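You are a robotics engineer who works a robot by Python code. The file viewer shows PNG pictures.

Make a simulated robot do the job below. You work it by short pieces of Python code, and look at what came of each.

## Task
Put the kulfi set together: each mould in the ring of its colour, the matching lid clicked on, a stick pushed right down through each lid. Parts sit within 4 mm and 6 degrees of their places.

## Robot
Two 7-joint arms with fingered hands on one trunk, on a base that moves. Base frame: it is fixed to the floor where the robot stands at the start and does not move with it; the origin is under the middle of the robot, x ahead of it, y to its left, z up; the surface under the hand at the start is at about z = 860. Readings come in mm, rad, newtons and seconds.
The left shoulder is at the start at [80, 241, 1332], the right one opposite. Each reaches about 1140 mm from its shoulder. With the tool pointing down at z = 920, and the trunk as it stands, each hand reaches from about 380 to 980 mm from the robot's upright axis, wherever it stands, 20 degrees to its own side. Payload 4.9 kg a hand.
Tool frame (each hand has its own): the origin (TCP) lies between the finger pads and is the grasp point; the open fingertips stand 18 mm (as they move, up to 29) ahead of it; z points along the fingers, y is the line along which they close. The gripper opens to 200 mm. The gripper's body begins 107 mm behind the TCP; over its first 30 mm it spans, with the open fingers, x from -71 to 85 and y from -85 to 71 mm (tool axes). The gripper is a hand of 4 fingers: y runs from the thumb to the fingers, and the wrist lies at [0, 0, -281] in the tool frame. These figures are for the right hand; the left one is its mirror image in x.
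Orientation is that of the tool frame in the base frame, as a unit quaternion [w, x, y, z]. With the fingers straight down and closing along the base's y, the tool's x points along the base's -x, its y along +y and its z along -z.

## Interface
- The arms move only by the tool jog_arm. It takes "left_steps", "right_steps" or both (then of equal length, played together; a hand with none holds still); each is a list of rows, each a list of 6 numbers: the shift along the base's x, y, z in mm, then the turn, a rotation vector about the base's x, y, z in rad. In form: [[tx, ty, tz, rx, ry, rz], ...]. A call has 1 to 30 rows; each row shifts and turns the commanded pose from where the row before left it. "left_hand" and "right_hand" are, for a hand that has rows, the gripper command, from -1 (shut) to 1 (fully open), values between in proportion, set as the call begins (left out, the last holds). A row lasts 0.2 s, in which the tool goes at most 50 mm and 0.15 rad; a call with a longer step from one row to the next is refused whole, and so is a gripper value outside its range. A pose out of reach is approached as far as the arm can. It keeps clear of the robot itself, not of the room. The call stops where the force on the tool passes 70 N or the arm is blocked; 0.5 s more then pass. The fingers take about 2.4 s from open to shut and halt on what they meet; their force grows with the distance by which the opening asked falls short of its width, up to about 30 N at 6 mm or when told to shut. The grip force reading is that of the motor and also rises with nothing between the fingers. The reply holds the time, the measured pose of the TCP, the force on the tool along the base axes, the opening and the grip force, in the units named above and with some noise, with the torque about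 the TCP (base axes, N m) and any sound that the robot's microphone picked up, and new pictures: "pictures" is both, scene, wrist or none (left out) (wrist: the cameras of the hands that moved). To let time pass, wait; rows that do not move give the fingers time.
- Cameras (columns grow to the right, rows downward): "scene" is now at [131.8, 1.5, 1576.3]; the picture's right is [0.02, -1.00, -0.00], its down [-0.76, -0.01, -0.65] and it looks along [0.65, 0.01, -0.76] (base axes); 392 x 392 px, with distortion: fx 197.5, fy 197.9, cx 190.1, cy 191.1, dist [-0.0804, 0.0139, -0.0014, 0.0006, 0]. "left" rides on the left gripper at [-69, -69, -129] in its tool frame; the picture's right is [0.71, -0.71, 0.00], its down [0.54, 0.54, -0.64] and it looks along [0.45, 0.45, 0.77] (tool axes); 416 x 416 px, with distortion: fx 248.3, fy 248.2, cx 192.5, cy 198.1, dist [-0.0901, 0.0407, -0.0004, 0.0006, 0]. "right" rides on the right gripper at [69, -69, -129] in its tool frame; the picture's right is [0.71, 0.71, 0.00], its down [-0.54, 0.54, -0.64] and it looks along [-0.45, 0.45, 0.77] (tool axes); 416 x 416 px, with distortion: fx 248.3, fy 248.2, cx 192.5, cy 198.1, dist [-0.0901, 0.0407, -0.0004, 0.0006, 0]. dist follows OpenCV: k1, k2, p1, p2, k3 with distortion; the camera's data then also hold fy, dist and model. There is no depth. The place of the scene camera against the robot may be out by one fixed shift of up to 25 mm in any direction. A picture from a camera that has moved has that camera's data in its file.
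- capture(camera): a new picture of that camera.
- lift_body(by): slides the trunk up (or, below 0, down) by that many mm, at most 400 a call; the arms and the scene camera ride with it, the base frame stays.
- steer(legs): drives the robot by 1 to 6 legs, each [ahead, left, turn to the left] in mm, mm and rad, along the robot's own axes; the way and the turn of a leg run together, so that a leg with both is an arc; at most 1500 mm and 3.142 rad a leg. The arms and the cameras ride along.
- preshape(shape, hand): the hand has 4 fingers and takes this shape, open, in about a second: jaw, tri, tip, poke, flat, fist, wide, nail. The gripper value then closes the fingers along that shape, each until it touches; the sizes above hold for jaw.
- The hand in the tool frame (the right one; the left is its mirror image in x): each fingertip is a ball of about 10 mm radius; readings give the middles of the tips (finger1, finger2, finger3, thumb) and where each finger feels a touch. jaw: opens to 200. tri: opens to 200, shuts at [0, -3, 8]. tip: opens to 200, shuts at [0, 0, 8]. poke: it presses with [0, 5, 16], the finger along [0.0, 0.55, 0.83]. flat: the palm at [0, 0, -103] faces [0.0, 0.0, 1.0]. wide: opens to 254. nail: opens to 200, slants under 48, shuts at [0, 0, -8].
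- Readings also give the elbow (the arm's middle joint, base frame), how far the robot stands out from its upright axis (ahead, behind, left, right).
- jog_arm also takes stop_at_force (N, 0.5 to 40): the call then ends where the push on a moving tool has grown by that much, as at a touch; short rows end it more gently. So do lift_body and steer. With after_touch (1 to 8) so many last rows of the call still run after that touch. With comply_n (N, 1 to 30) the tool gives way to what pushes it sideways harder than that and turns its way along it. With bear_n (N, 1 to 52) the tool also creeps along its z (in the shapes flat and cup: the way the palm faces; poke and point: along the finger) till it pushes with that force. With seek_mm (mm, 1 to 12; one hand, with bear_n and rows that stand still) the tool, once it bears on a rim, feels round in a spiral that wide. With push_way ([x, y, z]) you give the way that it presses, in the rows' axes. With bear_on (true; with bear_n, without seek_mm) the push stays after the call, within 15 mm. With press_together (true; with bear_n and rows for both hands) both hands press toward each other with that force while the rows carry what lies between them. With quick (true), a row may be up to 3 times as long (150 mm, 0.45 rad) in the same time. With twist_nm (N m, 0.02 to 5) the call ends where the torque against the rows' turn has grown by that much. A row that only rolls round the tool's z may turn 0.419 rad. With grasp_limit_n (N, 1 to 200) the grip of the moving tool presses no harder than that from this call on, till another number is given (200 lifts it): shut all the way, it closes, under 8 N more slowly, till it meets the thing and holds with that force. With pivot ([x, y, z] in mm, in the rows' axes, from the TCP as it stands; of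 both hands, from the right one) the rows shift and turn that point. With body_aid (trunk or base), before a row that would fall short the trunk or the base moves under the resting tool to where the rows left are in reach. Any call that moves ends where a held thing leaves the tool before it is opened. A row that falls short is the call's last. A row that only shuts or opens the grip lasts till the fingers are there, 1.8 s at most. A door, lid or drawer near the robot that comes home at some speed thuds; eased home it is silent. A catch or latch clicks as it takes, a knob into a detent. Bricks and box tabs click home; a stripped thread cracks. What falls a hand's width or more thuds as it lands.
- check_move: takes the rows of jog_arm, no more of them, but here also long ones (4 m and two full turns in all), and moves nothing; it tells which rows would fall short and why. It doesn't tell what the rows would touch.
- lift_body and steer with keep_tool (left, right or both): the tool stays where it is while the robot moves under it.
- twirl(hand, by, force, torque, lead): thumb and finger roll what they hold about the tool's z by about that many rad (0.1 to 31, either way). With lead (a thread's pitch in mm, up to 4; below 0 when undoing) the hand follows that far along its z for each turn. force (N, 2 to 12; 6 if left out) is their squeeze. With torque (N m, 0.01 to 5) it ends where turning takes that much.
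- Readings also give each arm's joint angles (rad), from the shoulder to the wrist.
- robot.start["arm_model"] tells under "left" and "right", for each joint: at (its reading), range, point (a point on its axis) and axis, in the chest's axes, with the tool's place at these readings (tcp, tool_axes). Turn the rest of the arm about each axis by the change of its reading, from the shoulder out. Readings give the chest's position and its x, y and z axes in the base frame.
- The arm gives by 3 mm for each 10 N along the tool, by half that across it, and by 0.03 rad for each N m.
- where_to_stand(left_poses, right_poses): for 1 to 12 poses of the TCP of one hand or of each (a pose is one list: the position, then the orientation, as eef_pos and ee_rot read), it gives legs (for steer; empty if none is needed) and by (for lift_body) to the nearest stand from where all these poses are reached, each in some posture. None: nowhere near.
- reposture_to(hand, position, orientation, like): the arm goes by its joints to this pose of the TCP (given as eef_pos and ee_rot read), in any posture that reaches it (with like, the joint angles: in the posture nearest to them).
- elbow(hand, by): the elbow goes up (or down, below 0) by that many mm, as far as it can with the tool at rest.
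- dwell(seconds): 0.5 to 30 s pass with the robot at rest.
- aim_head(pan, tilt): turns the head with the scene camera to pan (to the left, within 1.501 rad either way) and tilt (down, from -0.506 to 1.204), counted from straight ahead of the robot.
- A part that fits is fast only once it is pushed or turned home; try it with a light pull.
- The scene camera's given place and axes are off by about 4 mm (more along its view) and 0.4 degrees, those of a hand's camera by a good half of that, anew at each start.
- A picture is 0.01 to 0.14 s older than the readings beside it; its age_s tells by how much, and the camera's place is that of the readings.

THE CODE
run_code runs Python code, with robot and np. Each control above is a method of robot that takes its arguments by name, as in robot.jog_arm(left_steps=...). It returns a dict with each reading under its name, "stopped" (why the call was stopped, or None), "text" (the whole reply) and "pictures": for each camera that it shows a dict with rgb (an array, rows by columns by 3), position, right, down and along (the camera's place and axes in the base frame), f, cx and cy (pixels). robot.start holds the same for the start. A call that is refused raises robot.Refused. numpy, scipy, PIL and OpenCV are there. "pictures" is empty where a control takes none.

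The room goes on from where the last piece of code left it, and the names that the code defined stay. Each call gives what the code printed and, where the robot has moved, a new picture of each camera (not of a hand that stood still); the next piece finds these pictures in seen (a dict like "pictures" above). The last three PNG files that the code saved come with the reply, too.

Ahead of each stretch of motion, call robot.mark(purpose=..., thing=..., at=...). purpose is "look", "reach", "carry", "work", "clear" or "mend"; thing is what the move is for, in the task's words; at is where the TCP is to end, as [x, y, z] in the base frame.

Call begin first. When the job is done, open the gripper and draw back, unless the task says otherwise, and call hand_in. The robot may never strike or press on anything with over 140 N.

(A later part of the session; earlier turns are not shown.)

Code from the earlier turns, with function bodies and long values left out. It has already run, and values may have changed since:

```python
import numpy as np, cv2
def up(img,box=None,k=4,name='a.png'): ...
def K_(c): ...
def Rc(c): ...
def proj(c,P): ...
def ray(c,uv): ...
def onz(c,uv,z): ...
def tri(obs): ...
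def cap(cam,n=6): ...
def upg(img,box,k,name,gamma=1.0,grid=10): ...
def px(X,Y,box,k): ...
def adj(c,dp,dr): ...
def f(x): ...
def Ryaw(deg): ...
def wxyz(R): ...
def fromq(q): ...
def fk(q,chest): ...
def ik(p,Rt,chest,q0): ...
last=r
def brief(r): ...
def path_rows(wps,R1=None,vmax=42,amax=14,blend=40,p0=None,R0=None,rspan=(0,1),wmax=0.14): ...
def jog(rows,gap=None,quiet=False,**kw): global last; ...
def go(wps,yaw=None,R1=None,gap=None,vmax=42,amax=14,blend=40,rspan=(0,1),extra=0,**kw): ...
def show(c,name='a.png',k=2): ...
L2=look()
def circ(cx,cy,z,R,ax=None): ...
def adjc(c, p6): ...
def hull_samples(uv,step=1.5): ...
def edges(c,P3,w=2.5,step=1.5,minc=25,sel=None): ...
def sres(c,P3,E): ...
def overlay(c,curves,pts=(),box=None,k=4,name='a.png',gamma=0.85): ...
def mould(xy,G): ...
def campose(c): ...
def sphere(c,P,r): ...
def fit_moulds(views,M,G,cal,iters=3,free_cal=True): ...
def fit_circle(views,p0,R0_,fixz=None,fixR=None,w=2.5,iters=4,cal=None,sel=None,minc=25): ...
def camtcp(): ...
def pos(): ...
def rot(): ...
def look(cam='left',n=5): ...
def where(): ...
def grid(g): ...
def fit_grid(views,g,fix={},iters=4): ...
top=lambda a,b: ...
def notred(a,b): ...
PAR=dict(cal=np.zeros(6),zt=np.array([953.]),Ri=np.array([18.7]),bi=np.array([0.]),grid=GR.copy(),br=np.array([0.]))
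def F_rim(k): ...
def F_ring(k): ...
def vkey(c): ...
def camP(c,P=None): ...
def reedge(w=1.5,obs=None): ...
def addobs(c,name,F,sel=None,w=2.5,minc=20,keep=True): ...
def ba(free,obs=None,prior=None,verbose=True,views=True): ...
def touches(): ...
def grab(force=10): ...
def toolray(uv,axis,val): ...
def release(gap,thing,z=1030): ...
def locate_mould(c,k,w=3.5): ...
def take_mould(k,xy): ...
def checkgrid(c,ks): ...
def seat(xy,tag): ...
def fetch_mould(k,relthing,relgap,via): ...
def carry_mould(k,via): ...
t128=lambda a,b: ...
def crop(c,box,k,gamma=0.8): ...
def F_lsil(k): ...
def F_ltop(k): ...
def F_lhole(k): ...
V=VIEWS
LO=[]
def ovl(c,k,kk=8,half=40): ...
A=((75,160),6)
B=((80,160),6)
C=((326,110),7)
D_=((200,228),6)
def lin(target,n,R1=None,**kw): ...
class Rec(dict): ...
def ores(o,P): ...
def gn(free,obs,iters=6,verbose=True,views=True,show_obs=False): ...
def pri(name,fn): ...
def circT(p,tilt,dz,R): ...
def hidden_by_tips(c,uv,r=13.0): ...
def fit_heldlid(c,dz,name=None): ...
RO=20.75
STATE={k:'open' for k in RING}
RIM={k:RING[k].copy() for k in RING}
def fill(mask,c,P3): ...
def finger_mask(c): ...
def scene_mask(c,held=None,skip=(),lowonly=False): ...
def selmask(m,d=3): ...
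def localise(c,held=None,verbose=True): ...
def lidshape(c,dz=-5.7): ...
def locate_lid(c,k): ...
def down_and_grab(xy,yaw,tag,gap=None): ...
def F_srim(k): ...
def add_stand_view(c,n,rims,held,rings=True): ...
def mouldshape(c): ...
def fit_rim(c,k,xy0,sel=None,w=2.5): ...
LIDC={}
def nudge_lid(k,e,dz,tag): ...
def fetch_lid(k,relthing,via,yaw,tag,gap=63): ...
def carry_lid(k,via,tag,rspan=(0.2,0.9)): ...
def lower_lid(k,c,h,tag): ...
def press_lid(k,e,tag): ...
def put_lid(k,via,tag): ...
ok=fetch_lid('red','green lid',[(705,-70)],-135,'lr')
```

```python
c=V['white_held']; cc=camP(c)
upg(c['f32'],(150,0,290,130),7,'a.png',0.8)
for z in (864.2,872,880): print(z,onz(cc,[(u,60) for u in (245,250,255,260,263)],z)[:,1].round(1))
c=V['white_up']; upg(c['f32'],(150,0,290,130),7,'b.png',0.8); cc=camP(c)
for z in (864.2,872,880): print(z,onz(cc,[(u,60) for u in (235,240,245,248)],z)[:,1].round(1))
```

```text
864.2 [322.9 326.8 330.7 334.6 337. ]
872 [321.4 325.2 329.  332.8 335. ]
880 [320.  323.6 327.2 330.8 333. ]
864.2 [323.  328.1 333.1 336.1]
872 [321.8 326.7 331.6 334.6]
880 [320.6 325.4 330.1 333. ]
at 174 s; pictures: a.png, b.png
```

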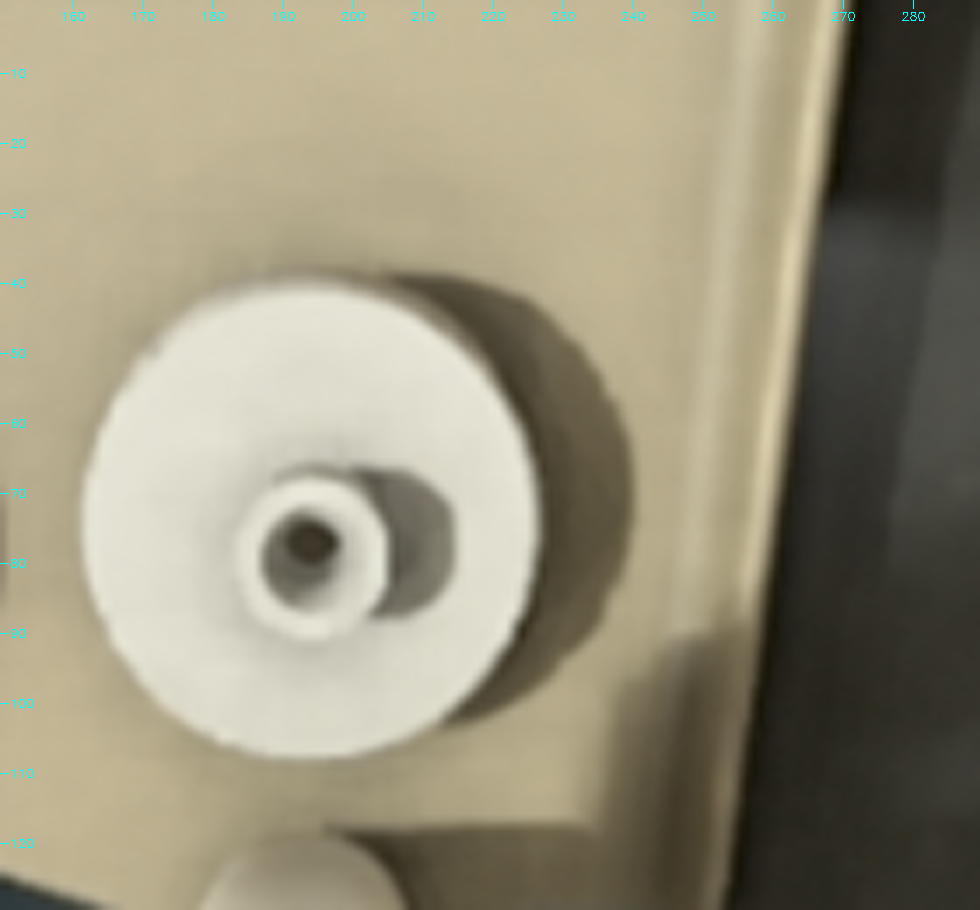

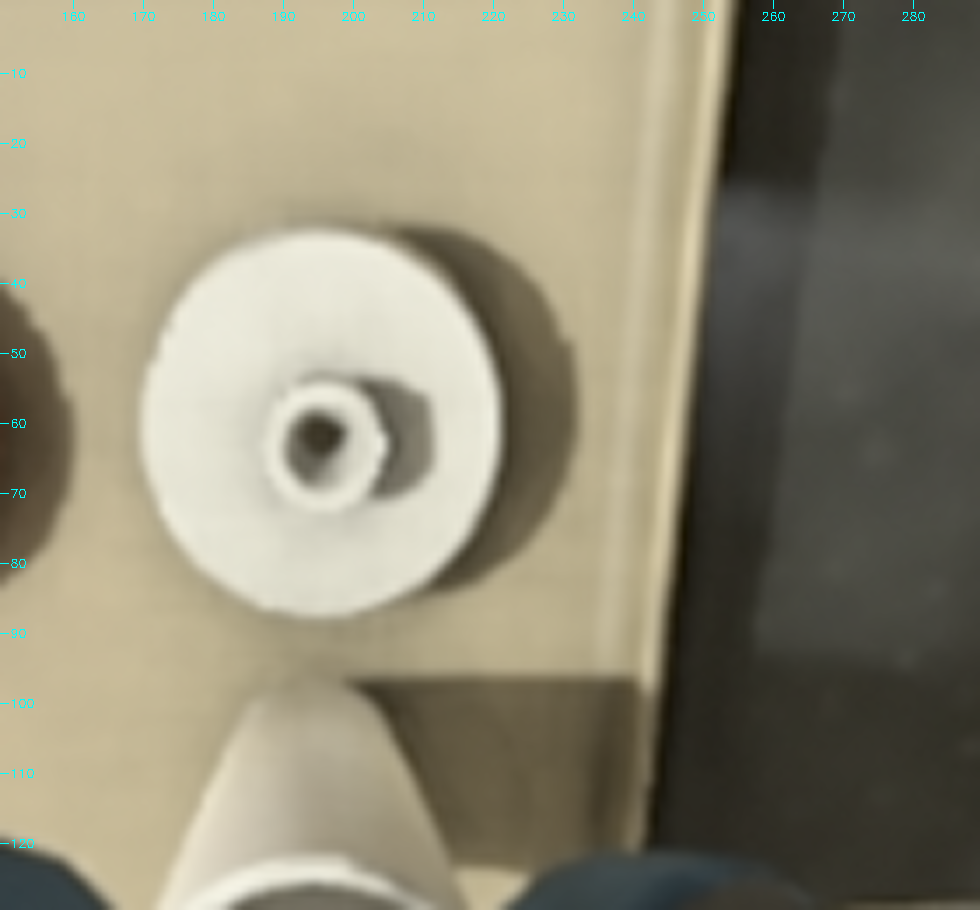

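```python
ok=fetch_lid('white','red lid',[(730,-60)],-135,'lw',gap=None); print(ok)
if ok: put_lid('white',[],'lw')
```

```text
tcp [601.86 284.42 924.82] tilt/yaw [-0.0035 -0.0012 -0.0013]
white lid at [601.52 283.94] was [601.7 283. ] [(79, 0.33), (30, 0.24), (22, 0.26)]
stopped: stopped in row 10 (left hand): the force on the tool changed by as much as was asked; the commanded pose now lies on the row's line, as far along as the tool got | time_s=183.1 eef_pos=[601.8, 285.7, 883.9] ee_rot=[0.002, 0.924, 0.382, -0.001] force=[0.3, 0.6, 1.1] moment=[0.02, 0.02, -0.01] finger_gap=57.1 gripper_force=0.2 fingertips=[[-39.5, 0.3, 7.9], [0.5, 39.6, 7.0], [39.1, 0.5, 7.9], [-0.1, -39.1, 8.1]]
   > left joints allow a turn about the tool's z of: [2.618, -3.665]
   > stopped in row 10 (left hand): the force on the tool changed by as much as was asked; the commanded pose now lies on the row's line, as far along as the tool got
tcp [600.82 283.73 884.54] tilt/yaw [-0.0035  0.0007 -0.0022]
stopped: None | time_s=184.2 eef_pos=[603.2, 285.9, 883.3] ee_rot=[-0.002, 0.924, 0.382, 0.001] force=[-0.2, -0.3, 2.0] moment=[-0.06, -0.02, 0.02] finger_gap=41.8 gripper_force=19.8 fingertips=[[-31.6, 0.7, 8.4], [-0.7, 32.4, 8.0], [29.8, 0.3, 7.9], [-0.6, -29.7, 7.3]]
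   > left_mean force: [0.63, -0.22, 3.44]
   > left_touch: [[-25.2, 0.2, 9.1], [0.0, 26.3, 10.0], [22.8, 0.4, 9.0], [0.2, -23.2, 8.2]]
   > left joints allow a turn about the tool's z of: [2.618, -3.665]
tcp [601.71 282.69 883.93] tilt/yaw [ 0.0023  0.0007 -0.0011]
True
stopped: None | time_s=189.5 eef_pos=[791.6, -264.9, 1017.6] ee_rot=[-0.001, 0.924, 0.382, 0.0] force=[0.5, 0.2, -0.7] moment=[-0.02, 0.0, 0.0] finger_gap=41.4 gripper_force=20.1 fingertips=[[-31.2, -0.9, 7.6], [-0.7, 32.4, 8.0], [30.3, 0.6, 6.7], [0.3, -28.9, 7.6]]
   > left_touch: [[-24.7, 0.3, 8.0], [-0.8, 26.4, 9.3], [23.5, 1.7, 8.0], [-0.1, -22.6, 9.5]]
   > left joints allow a turn about the tool's z of: [3.316, -2.618]
tcp [ 791.85 -266.98 1016.48] tilt/yaw [ 0.0022  0.0012 -0.0007]
localised [ 791.31 -266.68 1017.06] shift [-0.54  0.3   0.58] [('blue', 57, 0.09), ('purple', 49, 0.09)]
held lid rel tcp [ 0.27 -1.86 -5.75] tilt [0.003 0.02 ] [(56, 0.12), (27, 0.28), (19, 0.31)]
white rim [ 790.54 -268.07] [(30, 0.29)]
rim moved by [-1.2  0.5]
move [ -0.44   0.22 -35.06]
tcp [ 790.55 -267.39  982.01] tilt/yaw [ 0.0005  0.002  -0.0016]
localised [ 790.28 -266.32  982.2 ] shift [-0.27  1.07  0.19] [('red', 6, 0.1), ('green', 12, 0.17), ('blue', 37, 0.07)]
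held lid rel tcp [ 0.37 -1.54 -5.8 ] tilt [-0.012  0.02 ] [(50, 0.16), (27, 0.37), (6, 0.42)]
error [-0.49  0.46]
stopped: stopped in row 9 (left hand): the force on the tool changed by as much as was asked; the commanded pose now lies on the row's line, as far along as the tool got | time_s=193.5 eef_pos=[789.9, -265.4, 964.6] ee_rot=[-0.001, 0.924, 0.382, 0.0] force=[0.6, 0.0, 1.6] moment=[0.0, 0.0, 0.04] finger_gap=41.5 gripper_force=19.8 fingertips=[[-31.2, -0.9, 7.6], [-0.7, 32.4, 8.0], [29.4, 0.1, 7.6], [0.3, -28.9, 7.6]]
   > left_touch: [[-24.6, -0.1, 7.6], [-0.5, 25.4, 8.7], [23.6, 0.3, 8.2], [-0.2, -23.1, 8.8]]
   > left joints allow a turn about the tool's z of: [3.316, -2.618]
   > heard: snap
   > stopped in row 9 (left hand): the force on the tool changed by as much as was asked; the commanded pose now lies on the row's line, as far along as the tool got
tcp [ 789.91 -266.37  964.8 ] tilt/yaw [ 0.0034  0.0031 -0.0001]
localised [ 790.34 -267.29  964.98] shift [ 0.44 -0.92  0.18] [('red', 5, 0.09), ('green', 11, 0.18), ('purple', 6, 0.07)]
held lid rel tcp [ 0.51 -1.43 -6.1 ] tilt [-0.011  0.015] [(54, 0.15), (28, 0.28), (14, 0.51)]
error [-0.29 -0.4 ] lid top z 958.87
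snapped: True
at 194 s; pictures: scene, left, b.png, a.png, c.png
```

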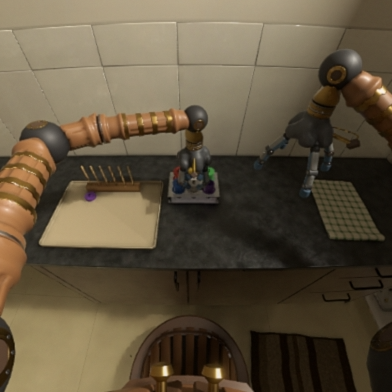

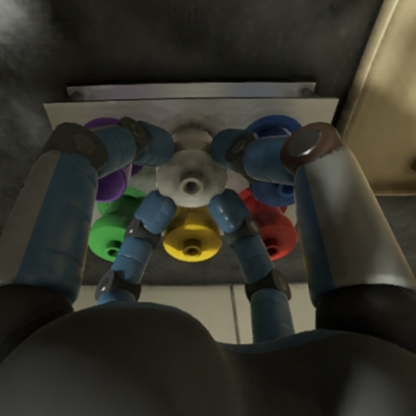

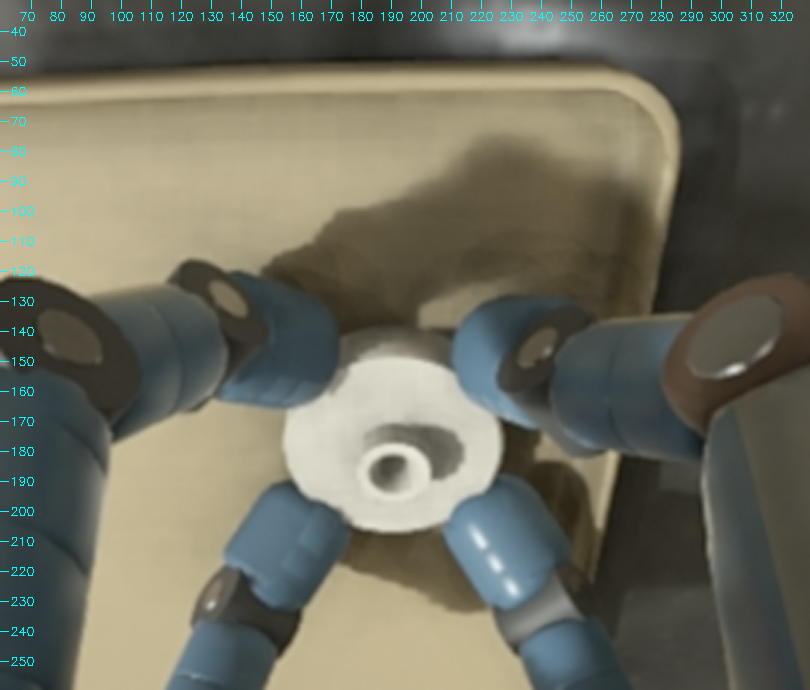

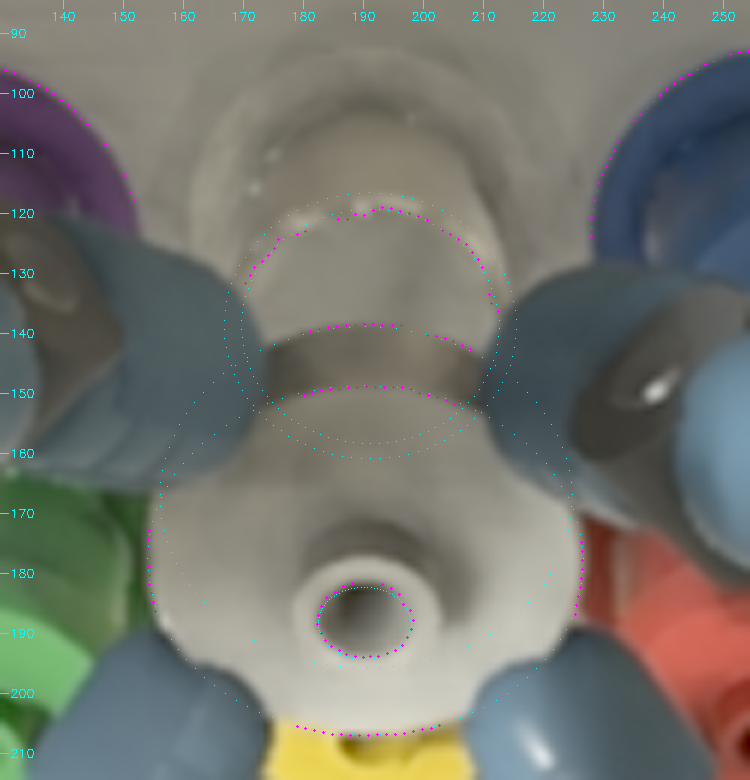

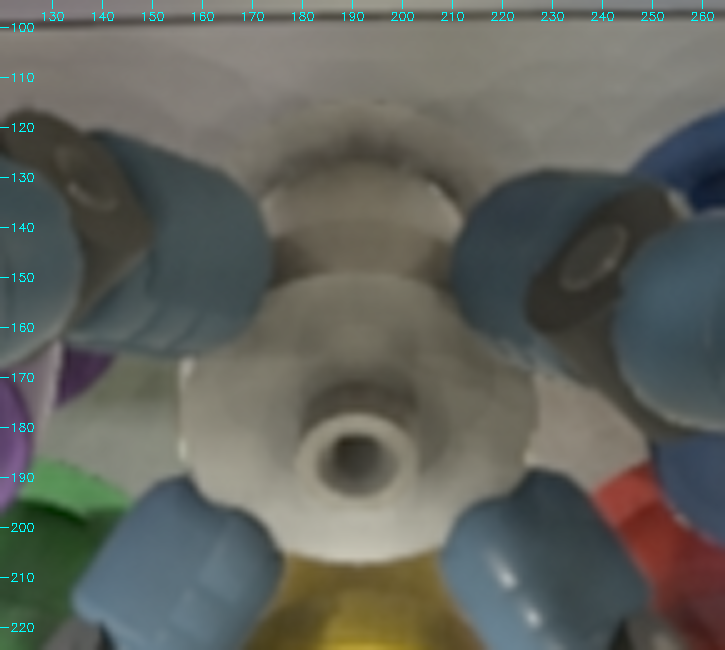

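```python
def locate_any(c,k,w=3):
    s=selmask(finger_mask(c),1); key='l_'+k
    os_=[addobs(c,'top',F_ltop(k),sel=s,w=w,keep=False,minc=14),addobs(c,'hole',F_lhole(k),sel=s,w=2,keep=False,minc=14)]
    return os_
os_=locate_any(V['lb_up'],'purple')+locate_any(V['lb_dn'],'purple')+[o for o in LO if o['name']=='L1purple']
gn(['l_purple'],os_,iters=4,show_obs=True)
lp=PAR['l_purple'].copy()
p=release(58,'white lid')
RF=55.; T=lp-RF*np.array([.7071,.7071]); print(T)
robot.mark(purpose='reach',thing='purple lid',at=[float(T[0]),float(T[1]),904])
go([[p[0],p[1],1025],[715,-70,1030],[T[0]-3,T[1],1000],[*T,925]],yaw=-135,blend=50,vmax=44,amax=12); where()
V['lp_up']=c=look()
overlay(camP(c),[F_ltop('purple')(PAR)[0],F_lhole('purple')(PAR)[0]],k=2,name='a.png')
```

```text
l_purple [773.98 205.85] +- [0.72 0.63]
view rms [0.0047 0.0983 0.044  0.0008 0.0004 0.0002] cost 30.6
[('top', 29, 0.35), ('L1purple', 56, 0.28)]
[735.08730872 166.96355883]
stopped: None | time_s=199.1 eef_pos=[734.2, 169.8, 926.9] ee_rot=[-0.001, 0.924, 0.382, 0.0] force=[1.0, 0.4, 0.5] moment=[-0.03, -0.04, 0.0] finger_gap=57.0 gripper_force=0.1 fingertips=[[-39.2, 0.0, 8.4], [0.4, 39.0, 7.8], [39.1, 0.0, 7.8], [0.4, -40.2, 9.5]]
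   > left joints allow a turn about the tool's z of: [2.793, -3.316]
tcp [734.   168.12 927.54] tilt/yaw [ 0.0004  0.0016 -0.0013]
at 199 s; pictures: scene, left, a.png
```

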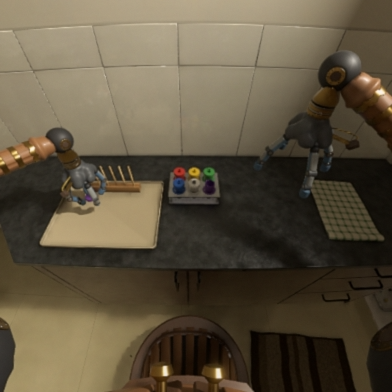

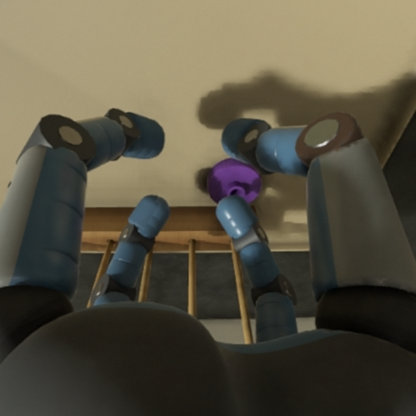

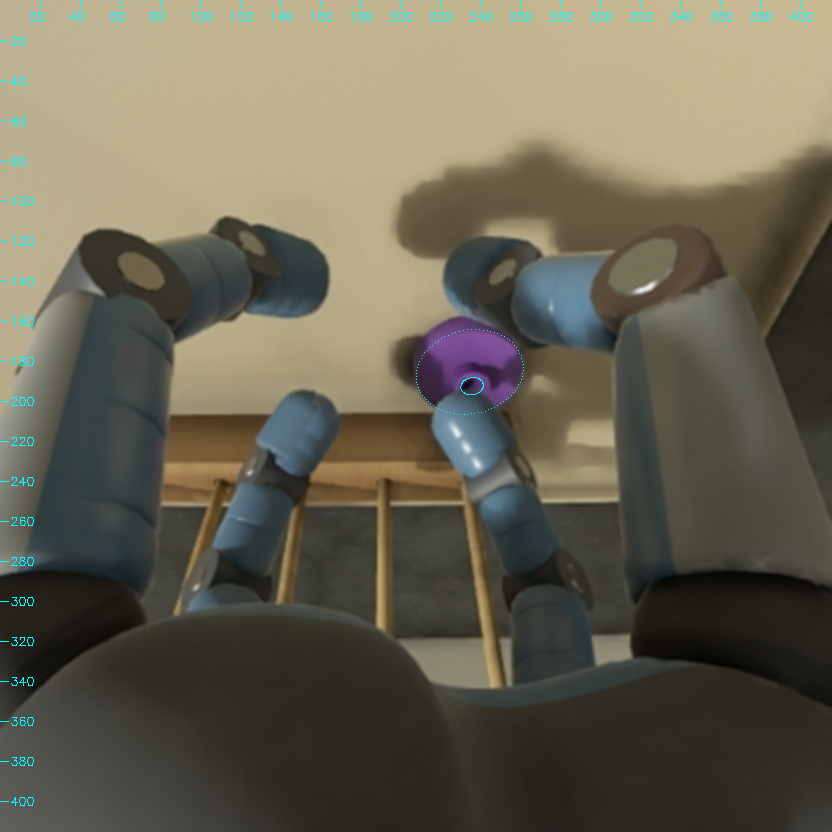

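```python
lp=locate_lid(V['lp_up'],'purple'); T=lp-RF*np.array([.7071,.7071])
lin([*T,898],7,R1=Ryaw(-135),gap=90,stop_at_force=2); where()
V['lp_t']=c=look(); print('tip at',(c['tcp']+c['rot'].apply(c['tips'][2])).round(1),'lid',lp)
upg(c['f32'],(160,130,330,300),5,'a.png',0.8)
```

```text
purple lid at [774.79 205.66] was [774.  205.9] [(68, 0.33), (19, 0.09), (9, 0.13)]
stopped: stopped in row 7 (left hand): the force on the tool changed by as much as was asked; the commanded pose now lies on the row's line, as far along as the tool got | time_s=201.0 eef_pos=[736.7, 168.7, 905.1] ee_rot=[-0.001, 0.924, 0.382, 0.0] force=[0.3, -0.5, -0.7] moment=[0.02, -0.03, -0.01] finger_gap=88.8 gripper_force=0.1 fingertips=[[-54.0, 0.0, 8.0], [-0.4, 55.1, 8.1], [55.4, 0.2, 8.0], [-0.6, -55.5, 8.8]]
   > left joints allow a turn about the tool's z of: [2.793, -3.316]
   > stopped in row 7 (left hand): the force on the tool changed by as much as was asked; the commanded pose now lies on the row's line, as far along as the tool got
tcp [736.08 168.55 902.81] tilt/yaw [ 0.0006  0.001  -0.0003]
tip at [775.4 207.6 894.8] lid [774.78758354 205.65888056]
at 201 s; pictures: scene, left, a.png
```

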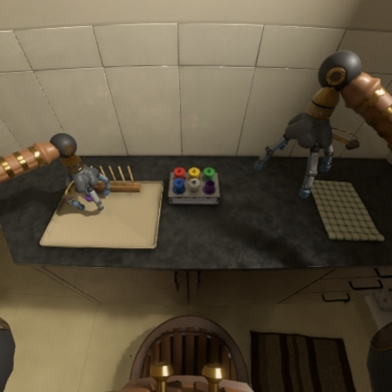

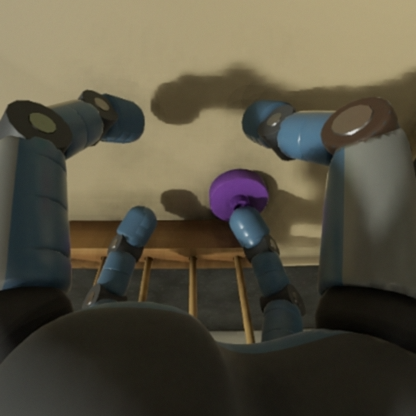

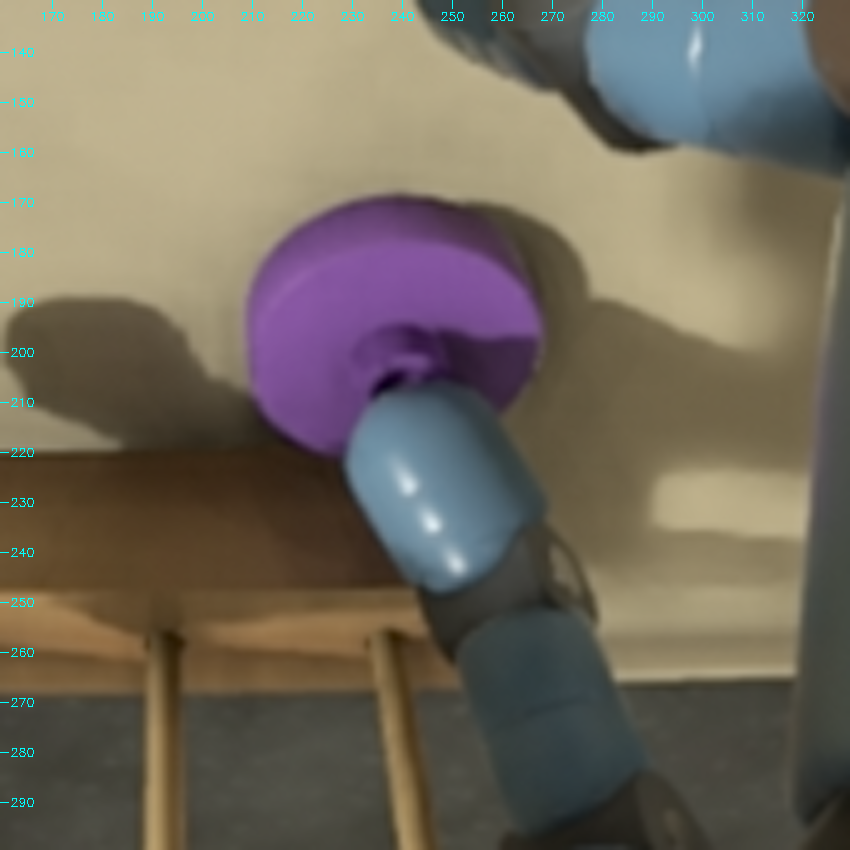

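```python
p=pos()
robot.mark(purpose='work',thing='purple lid',at=[float(p[0]-50),float(p[1]),903.])
rows=[[0.]*6]*2+[[-d,0,0,0,0,0] for d in (2,5,8,10,10,8,5,2)]
jog(rows,bear_n=3); where()
V['lp_sl']=c=look()
PAR['l_purple']=lp+(pos()-p)[:2]
lp2=locate_lid(c,'purple'); show(c,'b.png')
```

```text
stopped: None | time_s=203.3 eef_pos=[685.6, 168.5, 904.1] ee_rot=[0.001, 0.923, 0.385, 0.001] force=[0.6, 0.2, 4.6] moment=[0.15, -0.2, -0.05] finger_gap=88.0 gripper_force=0.1 fingertips=[[-54.0, 0.0, 8.0], [-0.4, 55.1, 8.1], [54.8, 0.1, 8.8], [-0.6, -55.5, 8.8]]
   > left_touch: [-, -, [53.4, 5.6, 20.0], -]
   > left joints allow a turn about the tool's z of: [2.793, -3.316]
tcp [686.89 166.65 903.49] tilt/yaw [-0.0019 -0.003   0.005 ]
purple lid at [723.54 204.42] was [725.6 203.8] [(81, 0.26), (29, 0.11)]
at 203 s; pictures: scene, left, a.png, b.png
```

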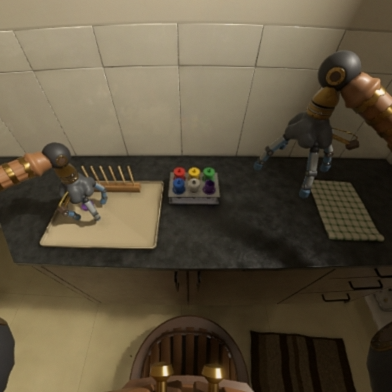

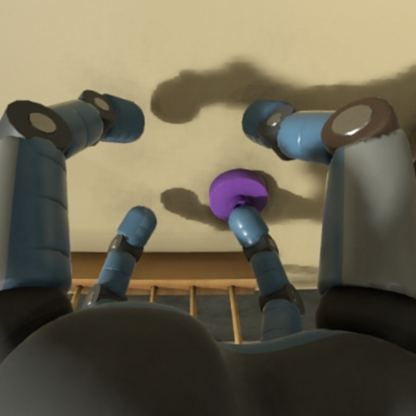

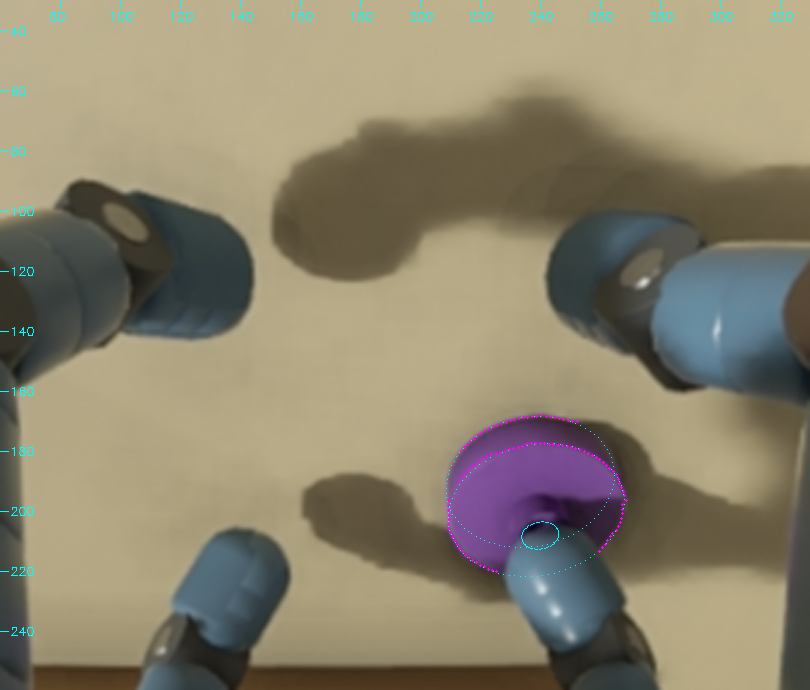

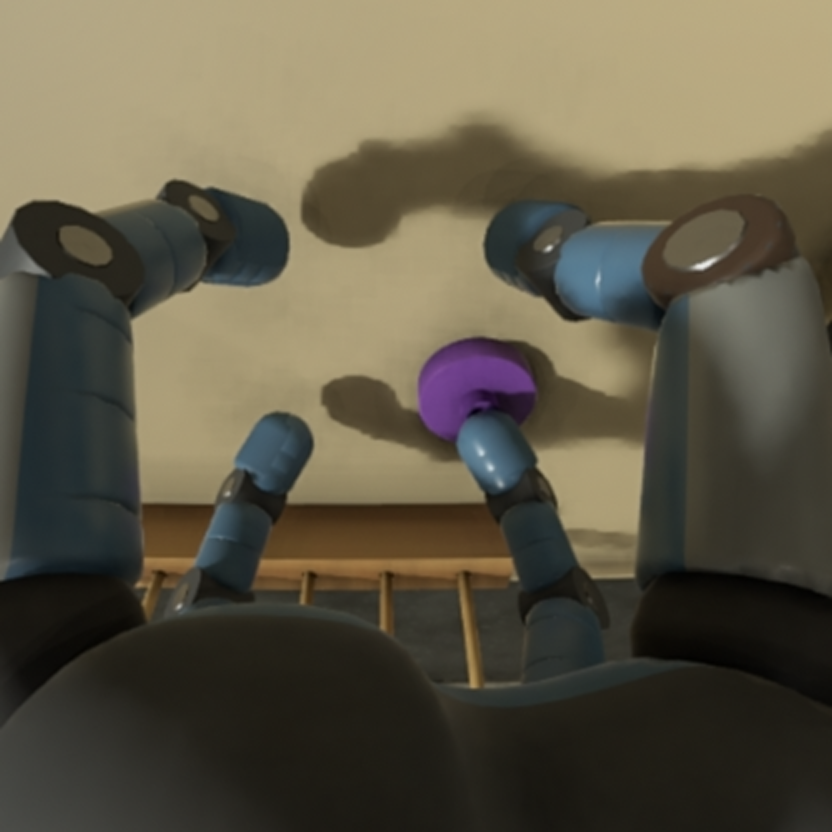

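```python
p=pos()
robot.mark(purpose='reach',thing='purple lid',at=[float(lp2[0]),float(lp2[1]),883])
go([[p[0],p[1],920],[*lp2,920],[*lp2,912]],yaw=-135,blend=12,vmax=18,amax=7); where()
V['lp_up2']=c=look(); xy=locate_lid(c,'purple')
ok=np.linalg.norm(xy-lp2)<4 and down_and_grab(xy,-135,'lp',gap=63); print(ok)
if ok: put_lid('purple',[(722,-70)],'lp')
```

```text
stopped: None | time_s=205.0 eef_pos=[722.6, 205.9, 910.4] ee_rot=[0.001, 0.923, 0.384, -0.002] force=[0.2, -0.1, 1.1] moment=[0.0, 0.01, 0.0] finger_gap=88.0 gripper_force=0.0 fingertips=[[-54.0, 0.0, 8.0], [-0.4, 55.1, 8.1], [55.0, -0.4, 8.8], [-0.6, -55.5, 8.8]]
   > left joints allow a turn about the tool's z of: [2.793, -3.491]
tcp [722.7  204.39 911.77] tilt/yaw [-0.0051  0.0024  0.0045]
purple lid at [724.15 204.89] was [723.5 204.4] [(120, 0.21), (29, 0.1), (24, 0.11)]
stopped: stopped in row 7 (left hand): the force on the tool changed by as much as was asked; the commanded pose now lies on the row's line, as far along as the tool got | time_s=207.1 eef_pos=[724.5, 207.1, 883.4] ee_rot=[0.001, 0.925, 0.38, 0.0] force=[0.3, -0.1, -0.1] moment=[0.04, -0.03, -0.01] finger_gap=63.6 gripper_force=0.1 fingertips=[[-40.9, 0.1, 8.0], [0.4, 41.2, 7.5], [42.0, -0.1, 7.7], [0.0, -41.0, 8.1]]
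   > left joints allow a turn about the tool's z of: [2.793, -3.491]
   > stopped in row 7 (left hand): the force on the tool changed by as much as was asked; the commanded pose now lies on the row's line, as far along as the tool got
tcp [723.6  205.43 883.05] tilt/yaw [-0.0031  0.0016 -0.0058]
stopped: None | time_s=208.6 eef_pos=[723.5, 205.3, 882.0] ee_rot=[-0.002, 0.925, 0.381, -0.001] force=[-0.1, -0.1, 0.1] moment=[-0.01, 0.01, 0.01] finger_gap=46.9 gripper_force=20.2 fingertips=[[-30.4, 0.2, 6.4], [0.6, 30.0, 7.4], [30.4, -0.1, 6.5], [0.5, -31.0, 7.0]]
   > left_mean force: [0.12, -0.16, 1.07]
   > left_touch: [[-24.2, 0.1, 8.1], [-0.3, 24.0, 7.1], [24.7, -0.1, 8.1], [0.1, -25.4, 8.2]]
   > left joints allow a turn about the tool's z of: [2.793, -3.491]
tcp [724.61 203.22 882.27] tilt/yaw [ 0.0027  0.0023 -0.0054]
True
stopped: None | time_s=213.7 eef_pos=[792.8, -330.4, 1018.4] ee_rot=[-0.001, 0.925, 0.381, 0.0] force=[-0.5, 0.6, -0.6] moment=[0.0, -0.01, -0.02] finger_gap=46.9 gripper_force=20.4 fingertips=[[-30.4, 0.2, 6.4], [0.6, 30.0, 7.4], [30.4, -0.1, 6.5], [0.5, -31.0, 7.0]]
   > left_touch: [[-22.8, -0.2, 8.6], [-0.2, 24.0, 8.5], [25.4, -0.2, 8.2], [0.0, -24.0, 8.3]]
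   > left joints allow a turn about the tool's z of: [3.316, -2.443]
tcp [ 792.41 -332.42 1018.5 ] tilt/yaw [ 0.0024 -0.     -0.0034]
localised [ 791.93 -332.91 1018.58] shift [-0.48 -0.49  0.08] [('blue', 45, 0.06), ('purple', 73, 0.09)]
held lid rel tcp [ 0.54  0.49 -5.56] tilt [0.001 0.013] [(51, 0.18), (29, 0.31), (13, 0.39)]
purple rim [ 793.66 -335.41] [(30, 0.1)]
rim moved by [-0.14  0.27]
move [  1.26  -3.12 -36.58]
tcp [ 793.29 -336.78  981.16] tilt/yaw [-0.0032 -0.0006  0.0024]
localised [ 793.04 -336.66  981.68] shift [-0.25  0.11  0.52] [('yellow', 11, 0.06), ('blue', 41, 0.07), ('purple', 56, 0.07)]
held lid rel tcp [ 0.85  0.45 -5.94] tilt [-0.01   0.008] [(56, 0.13), (29, 0.34), (16, 0.59)]
error [ 0.16 -0.67]
stopped: None | time_s=217.4 eef_pos=[793.3, -333.7, 963.2] ee_rot=[0.002, 0.923, 0.384, 0.0] force=[-1.0, -0.3, 10.8] moment=[0.04, 0.08, 0.03] finger_gap=46.9 gripper_force=19.9 fingertips=[[-30.4, -0.3, 6.3], [0.6, 30.0, 7.4], [30.4, -0.1, 6.5], [0.5, -31.0, 7.0]]
   > left_touch: [[-24.0, -0.3, 7.6], [-0.3, 23.7, 8.1], [25.0, -0.4, 8.2], [-0.3, -23.7, 7.4]]
   > left joints allow a turn about the tool's z of: [3.316, -2.793]
   > heard: snap
tcp [ 793.76 -336.34  962.52] tilt/yaw [-0.0043 -0.0043  0.0042]
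localised [ 793.68 -336.38  963.06] shift [-0.08 -0.04  0.53] [('yellow', 10, 0.11), ('blue', 43, 0.05), ('purple', 48, 0.07)]
held lid rel tcp [ 0.96  0.35 -5.74] tilt [0.002 0.012] [(54, 0.17), (29, 0.34), (11, 0.67)]
error [ 0.92 -0.48] lid top z 957.32
snapped: True
at 217 s; pictures: scene, left, b.png, a.png, c.png
```

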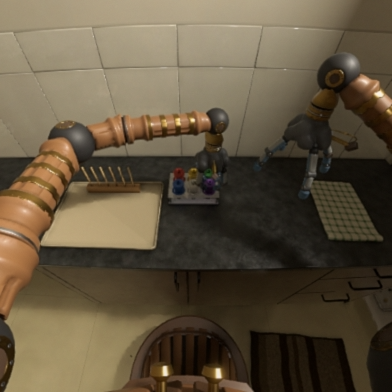

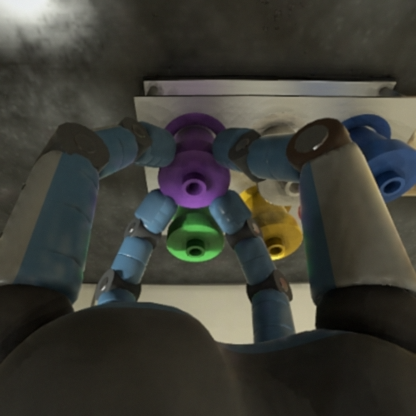

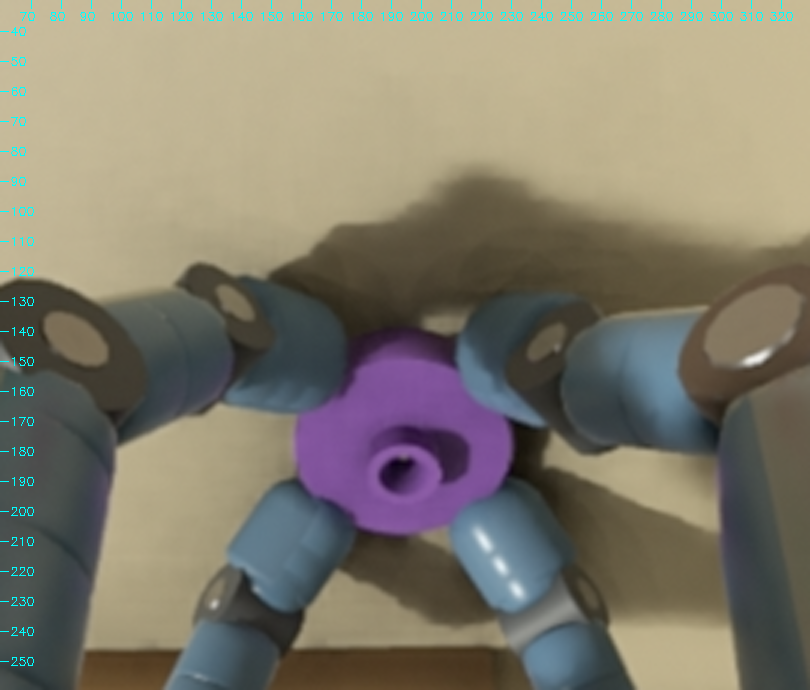

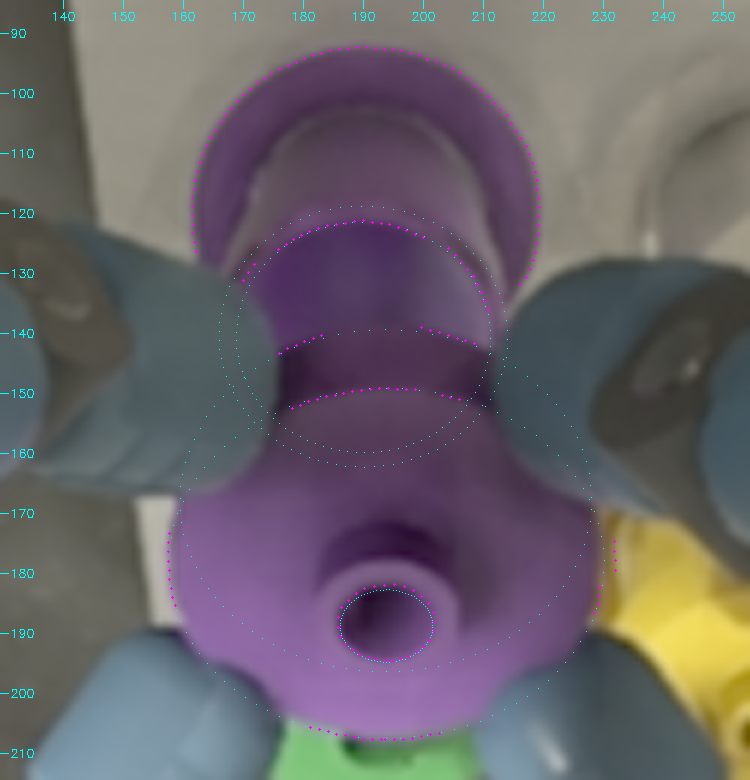

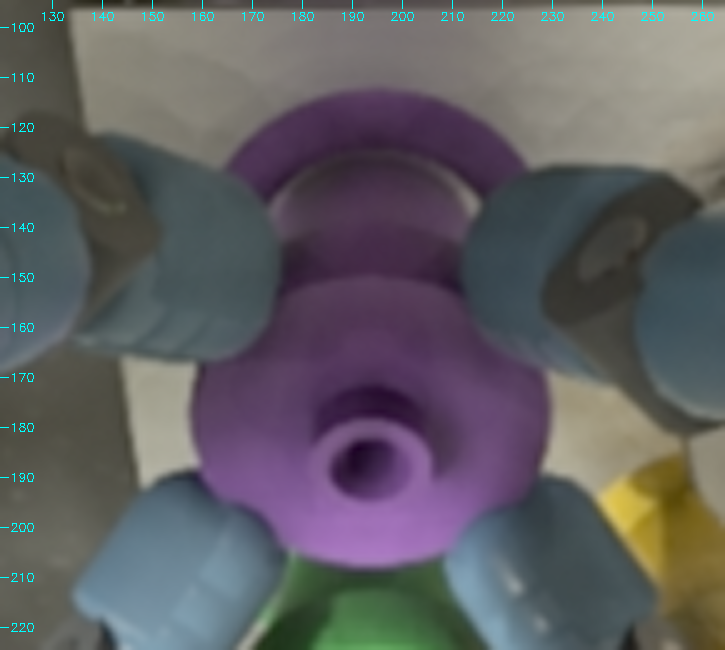

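```python
p=pos(); robot.mark(purpose='clear',thing='purple lid',at=[float(p[0]),float(p[1]),1050.])
jog([[0,0,2.5,0,0,0],[0.]*6],gap=58,quiet=True); print(last['left_force'],last['left_finger_gap'])
STK=[np.array([823.3-0.9*i,6.5+40*i]) for i in range(6)]
robot.mark(purpose='reach',thing='stick',at=[823,6.5,1007])
p=pos()
go([[p[0],p[1],1065],[STK[0][0],STK[0][1],1080],[*STK[0],1055]],yaw=-135,blend=50,vmax=44,amax=12); where()
V['s0_up']=c=look(n=8); show(c,'a.png')
upg(c['f32'],(150,50,330,190),6,'b.png',0.8)
Sv=cap('scene',6); upg(Sv['f32'],(160,150,230,215),12,'c.png',0.6)
```

```text
[0.7, 0.2, -0.6] 53.3
stopped: None | time_s=222.0 eef_pos=[823.9, 9.4, 1053.2] ee_rot=[-0.002, 0.923, 0.384, -0.001] force=[0.1, -0.7, 0.5] moment=[-0.01, -0.02, 0.01] finger_gap=58.1 gripper_force=0.0 fingertips=[[-38.4, 0.0, 8.1], [0.2, 39.0, 7.2], [38.1, 0.4, 7.9], [0.2, -38.4, 7.6]]
   > left joints allow a turn about the tool's z of: [2.967, -2.967]
tcp [ 823.8     5.98 1053.87] tilt/yaw [0.0016 0.0024 0.0018]
at 222 s; pictures: scene, left, a.png, b.png, c.png
```

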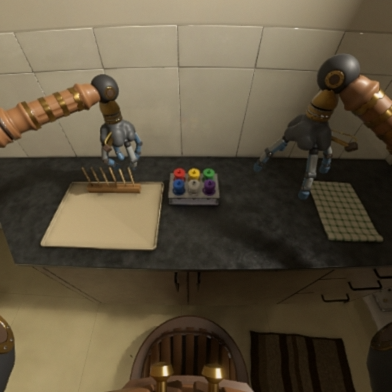

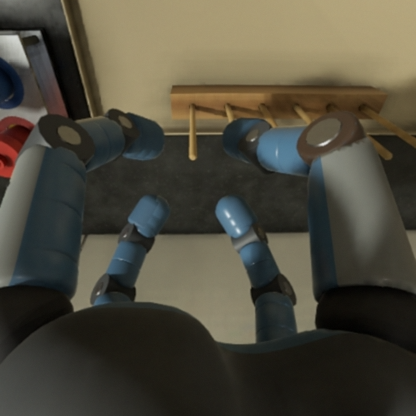

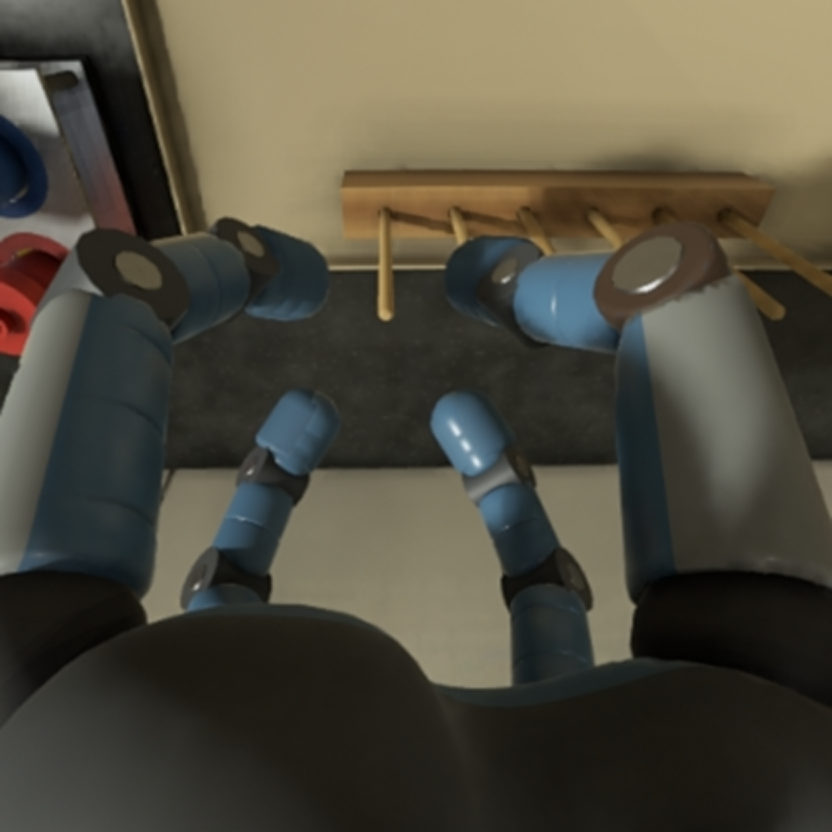

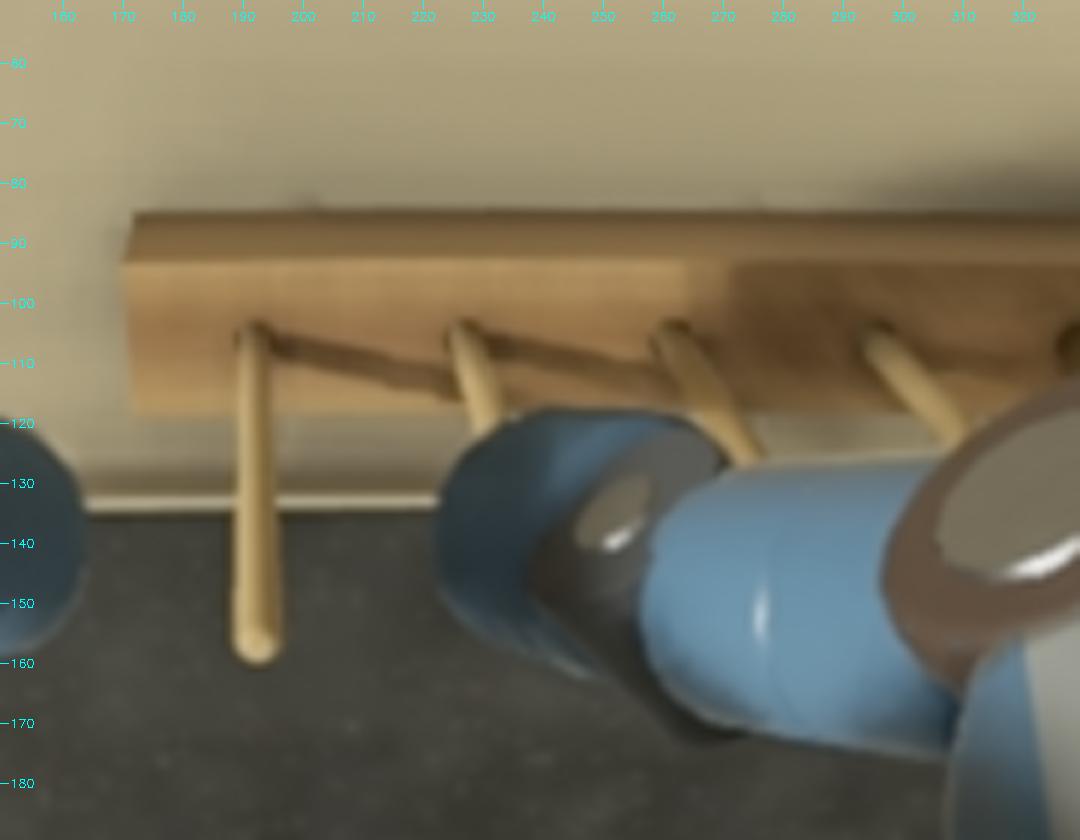

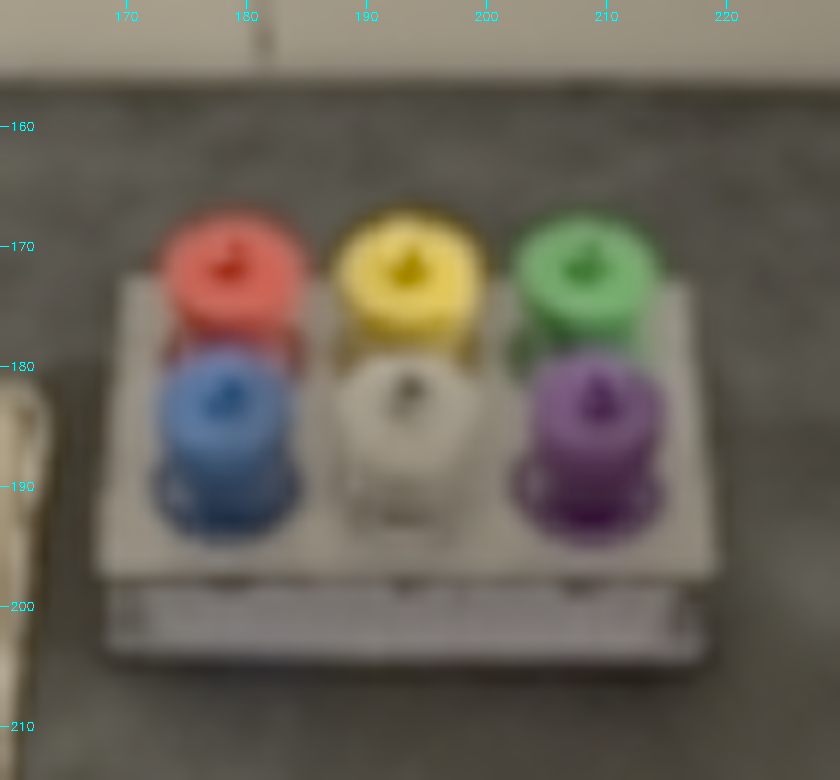

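```python
su=camP(V['s0_up']); pu=camP(V['purple_up']);bu=camP(V['blue_up']);bp=camP(V['blue_pre']);l2=camP(L2)
E_=((150,50),6)
print('top1',tri([(su,px(255,641,*E_)),(l2,(235.3,333.2))]))
print('top5',tri([(su,(387.5,155.5)),(pu,px(870,684,*A)),(bu,px(378,696,*B))]))
print('top4',tri([(pu,px(608,686,*A)),(bu,px(119,694,*B))]))
print('hole1',tri([(su,px(254,341,*E_)),(bp,px(312,247,*C)),(l2,px(793-630,203,*D_)),(pu,px(72,213,*A))]))
print('hole2',tri([(su,px(464,340,*E_)),(pu,px(258,210,*A))]))
print('hole4',tri([(su,px(877,341,*E_)),(pu,px(635,207,*A)),(bu,px(268,217,*B))]))
for z in (1010,1012,1014,1016): print(z,onz(su,px(255,641,*E_),z).round(1),onz(pu,px(92,683,*A),z).round(1),onz(pu,px(608,686,*A),z).round(1),onz(bu,px(641,698,*B),z).round(1))
print('width px->mm', 7.6/248*np.linalg.norm(su['position']-[823,6,1010]))
```

```text
top1 (array([ 826.00245522,    6.16236359, 1012.5116182 ]), array([0.9, 0.9]))
top5 (array([ 824.06216144,  165.80986102, 1012.54459163]), array([0.3, 0.4, 0.1]))
top4 (array([ 822.80295811,  126.05285348, 1013.95262518]), array([0.2, 0.2]))
hole1 (array([824.58790225,   5.84078263, 900.5461999 ]), array([1.6, 0.6, 0.9, 0.5]))
hole2 (array([826.21654101,  45.23419184, 897.41927067]), array([0.6, 0.6]))
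hole4 (array([824.30262966, 125.58405517, 898.4290187 ]), array([1.1, 0.6, 0.6]))
1010 [[ 827.7    5.3 1010. ]] [[ 830.9   42.9 1010. ]] [[ 829.3  125.6 1010. ]] [[ 828.  206. 1010.]]
1012 [[ 826.6    5.3 1012. ]] [[ 827.7   44.4 1012. ]] [[ 826.2  125.8 1012. ]] [[ 824.8  206.1 1012. ]]
1014 [[ 825.4    5.3 1014. ]] [[ 824.6   45.9 1014. ]] [[ 823.1  126.  1014. ]] [[ 821.6  206.2 1014. ]]
1016 [[ 824.2    5.3 1016. ]] [[ 821.5   47.4 1016. ]] [[ 820.   126.3 1016. ]] [[ 818.4  206.3 1016. ]]
width px->mm 6.115525170377836
at 222 s; pictures: none, as the robot has not moved
```

```python
STK=[np.array([825.4-0.55*i,5.5+40.08*i]) for i in range(6)]
go([[*STK[0],1006]],yaw=-135,vmax=13,amax=5,gap=24); where()
V['s0_dn']=c=look(n=5)
upg(c['f32'],(130,90,260,230),6,'a.png',0.8)
e=pos()[:2]-STK[0]; print(e)
if np.linalg.norm(e)<2:
    jog([[float(-e[0]*.8),float(-e[1]*.8),0,0,0,0],[0.]*6,[0.]*6],gap=0,grasp_limit_n=15); where()
    V['s0_held']=c=look(n=5); upg(c['f32'],(130,90,260,230),6,'b.png',0.8)
```

```text
stopped: stopped in row 6 (left hand): the held thing left the tool; the commanded pose is now the measured one | time_s=224.0 eef_pos=[824.9, 8.0, 1007.2] ee_rot=[0.0, 0.925, 0.38, -0.002] force=[0.1, 0.0, 0.0] moment=[-0.04, -0.02, 0.01] finger_gap=24.6 gripper_force=0.1 fingertips=[[-20.9, -0.3, 7.7], [-0.3, 22.1, 7.9], [20.6, 0.4, 8.1], [0.3, -22.5, 7.6]]
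   > left joints allow a turn about the tool's z of: [2.967, -2.967]
   > stopped in row 6 (left hand): the held thing left the tool; the commanded pose is now the measured one
tcp [ 824.75    5.57 1005.81] tilt/yaw [ 0.0003  0.002  -0.0058]
[-0.64797197  0.07228925]
stopped: None | time_s=225.8 eef_pos=[825.1, 7.6, 1006.9] ee_rot=[0.0, 0.925, 0.38, -0.002] force=[-0.1, -0.8, -0.2] moment=[0.0, -0.04, 0.01] finger_gap=0.3 gripper_force=15.6 fingertips=[[-9.1, -0.4, 7.9], [0.2, 9.2, 8.9], [10.1, -1.4, 8.4], [0.4, -10.0, 7.7]]
   > left_mean force: [0.25, -0.04, 0.16]
   > left_touch: [[-2.1, -0.3, 7.9], [-0.7, 2.6, 8.6], [4.3, -0.4, 7.8], [-0.5, -4.1, 8.5]]
   > left joints allow a turn about the tool's z of: [2.967, -2.967]
tcp [ 825.03    5.24 1005.49] tilt/yaw [ 0.      0.0021 -0.0057]
at 226 s; pictures: scene, left, a.png, b.png
```

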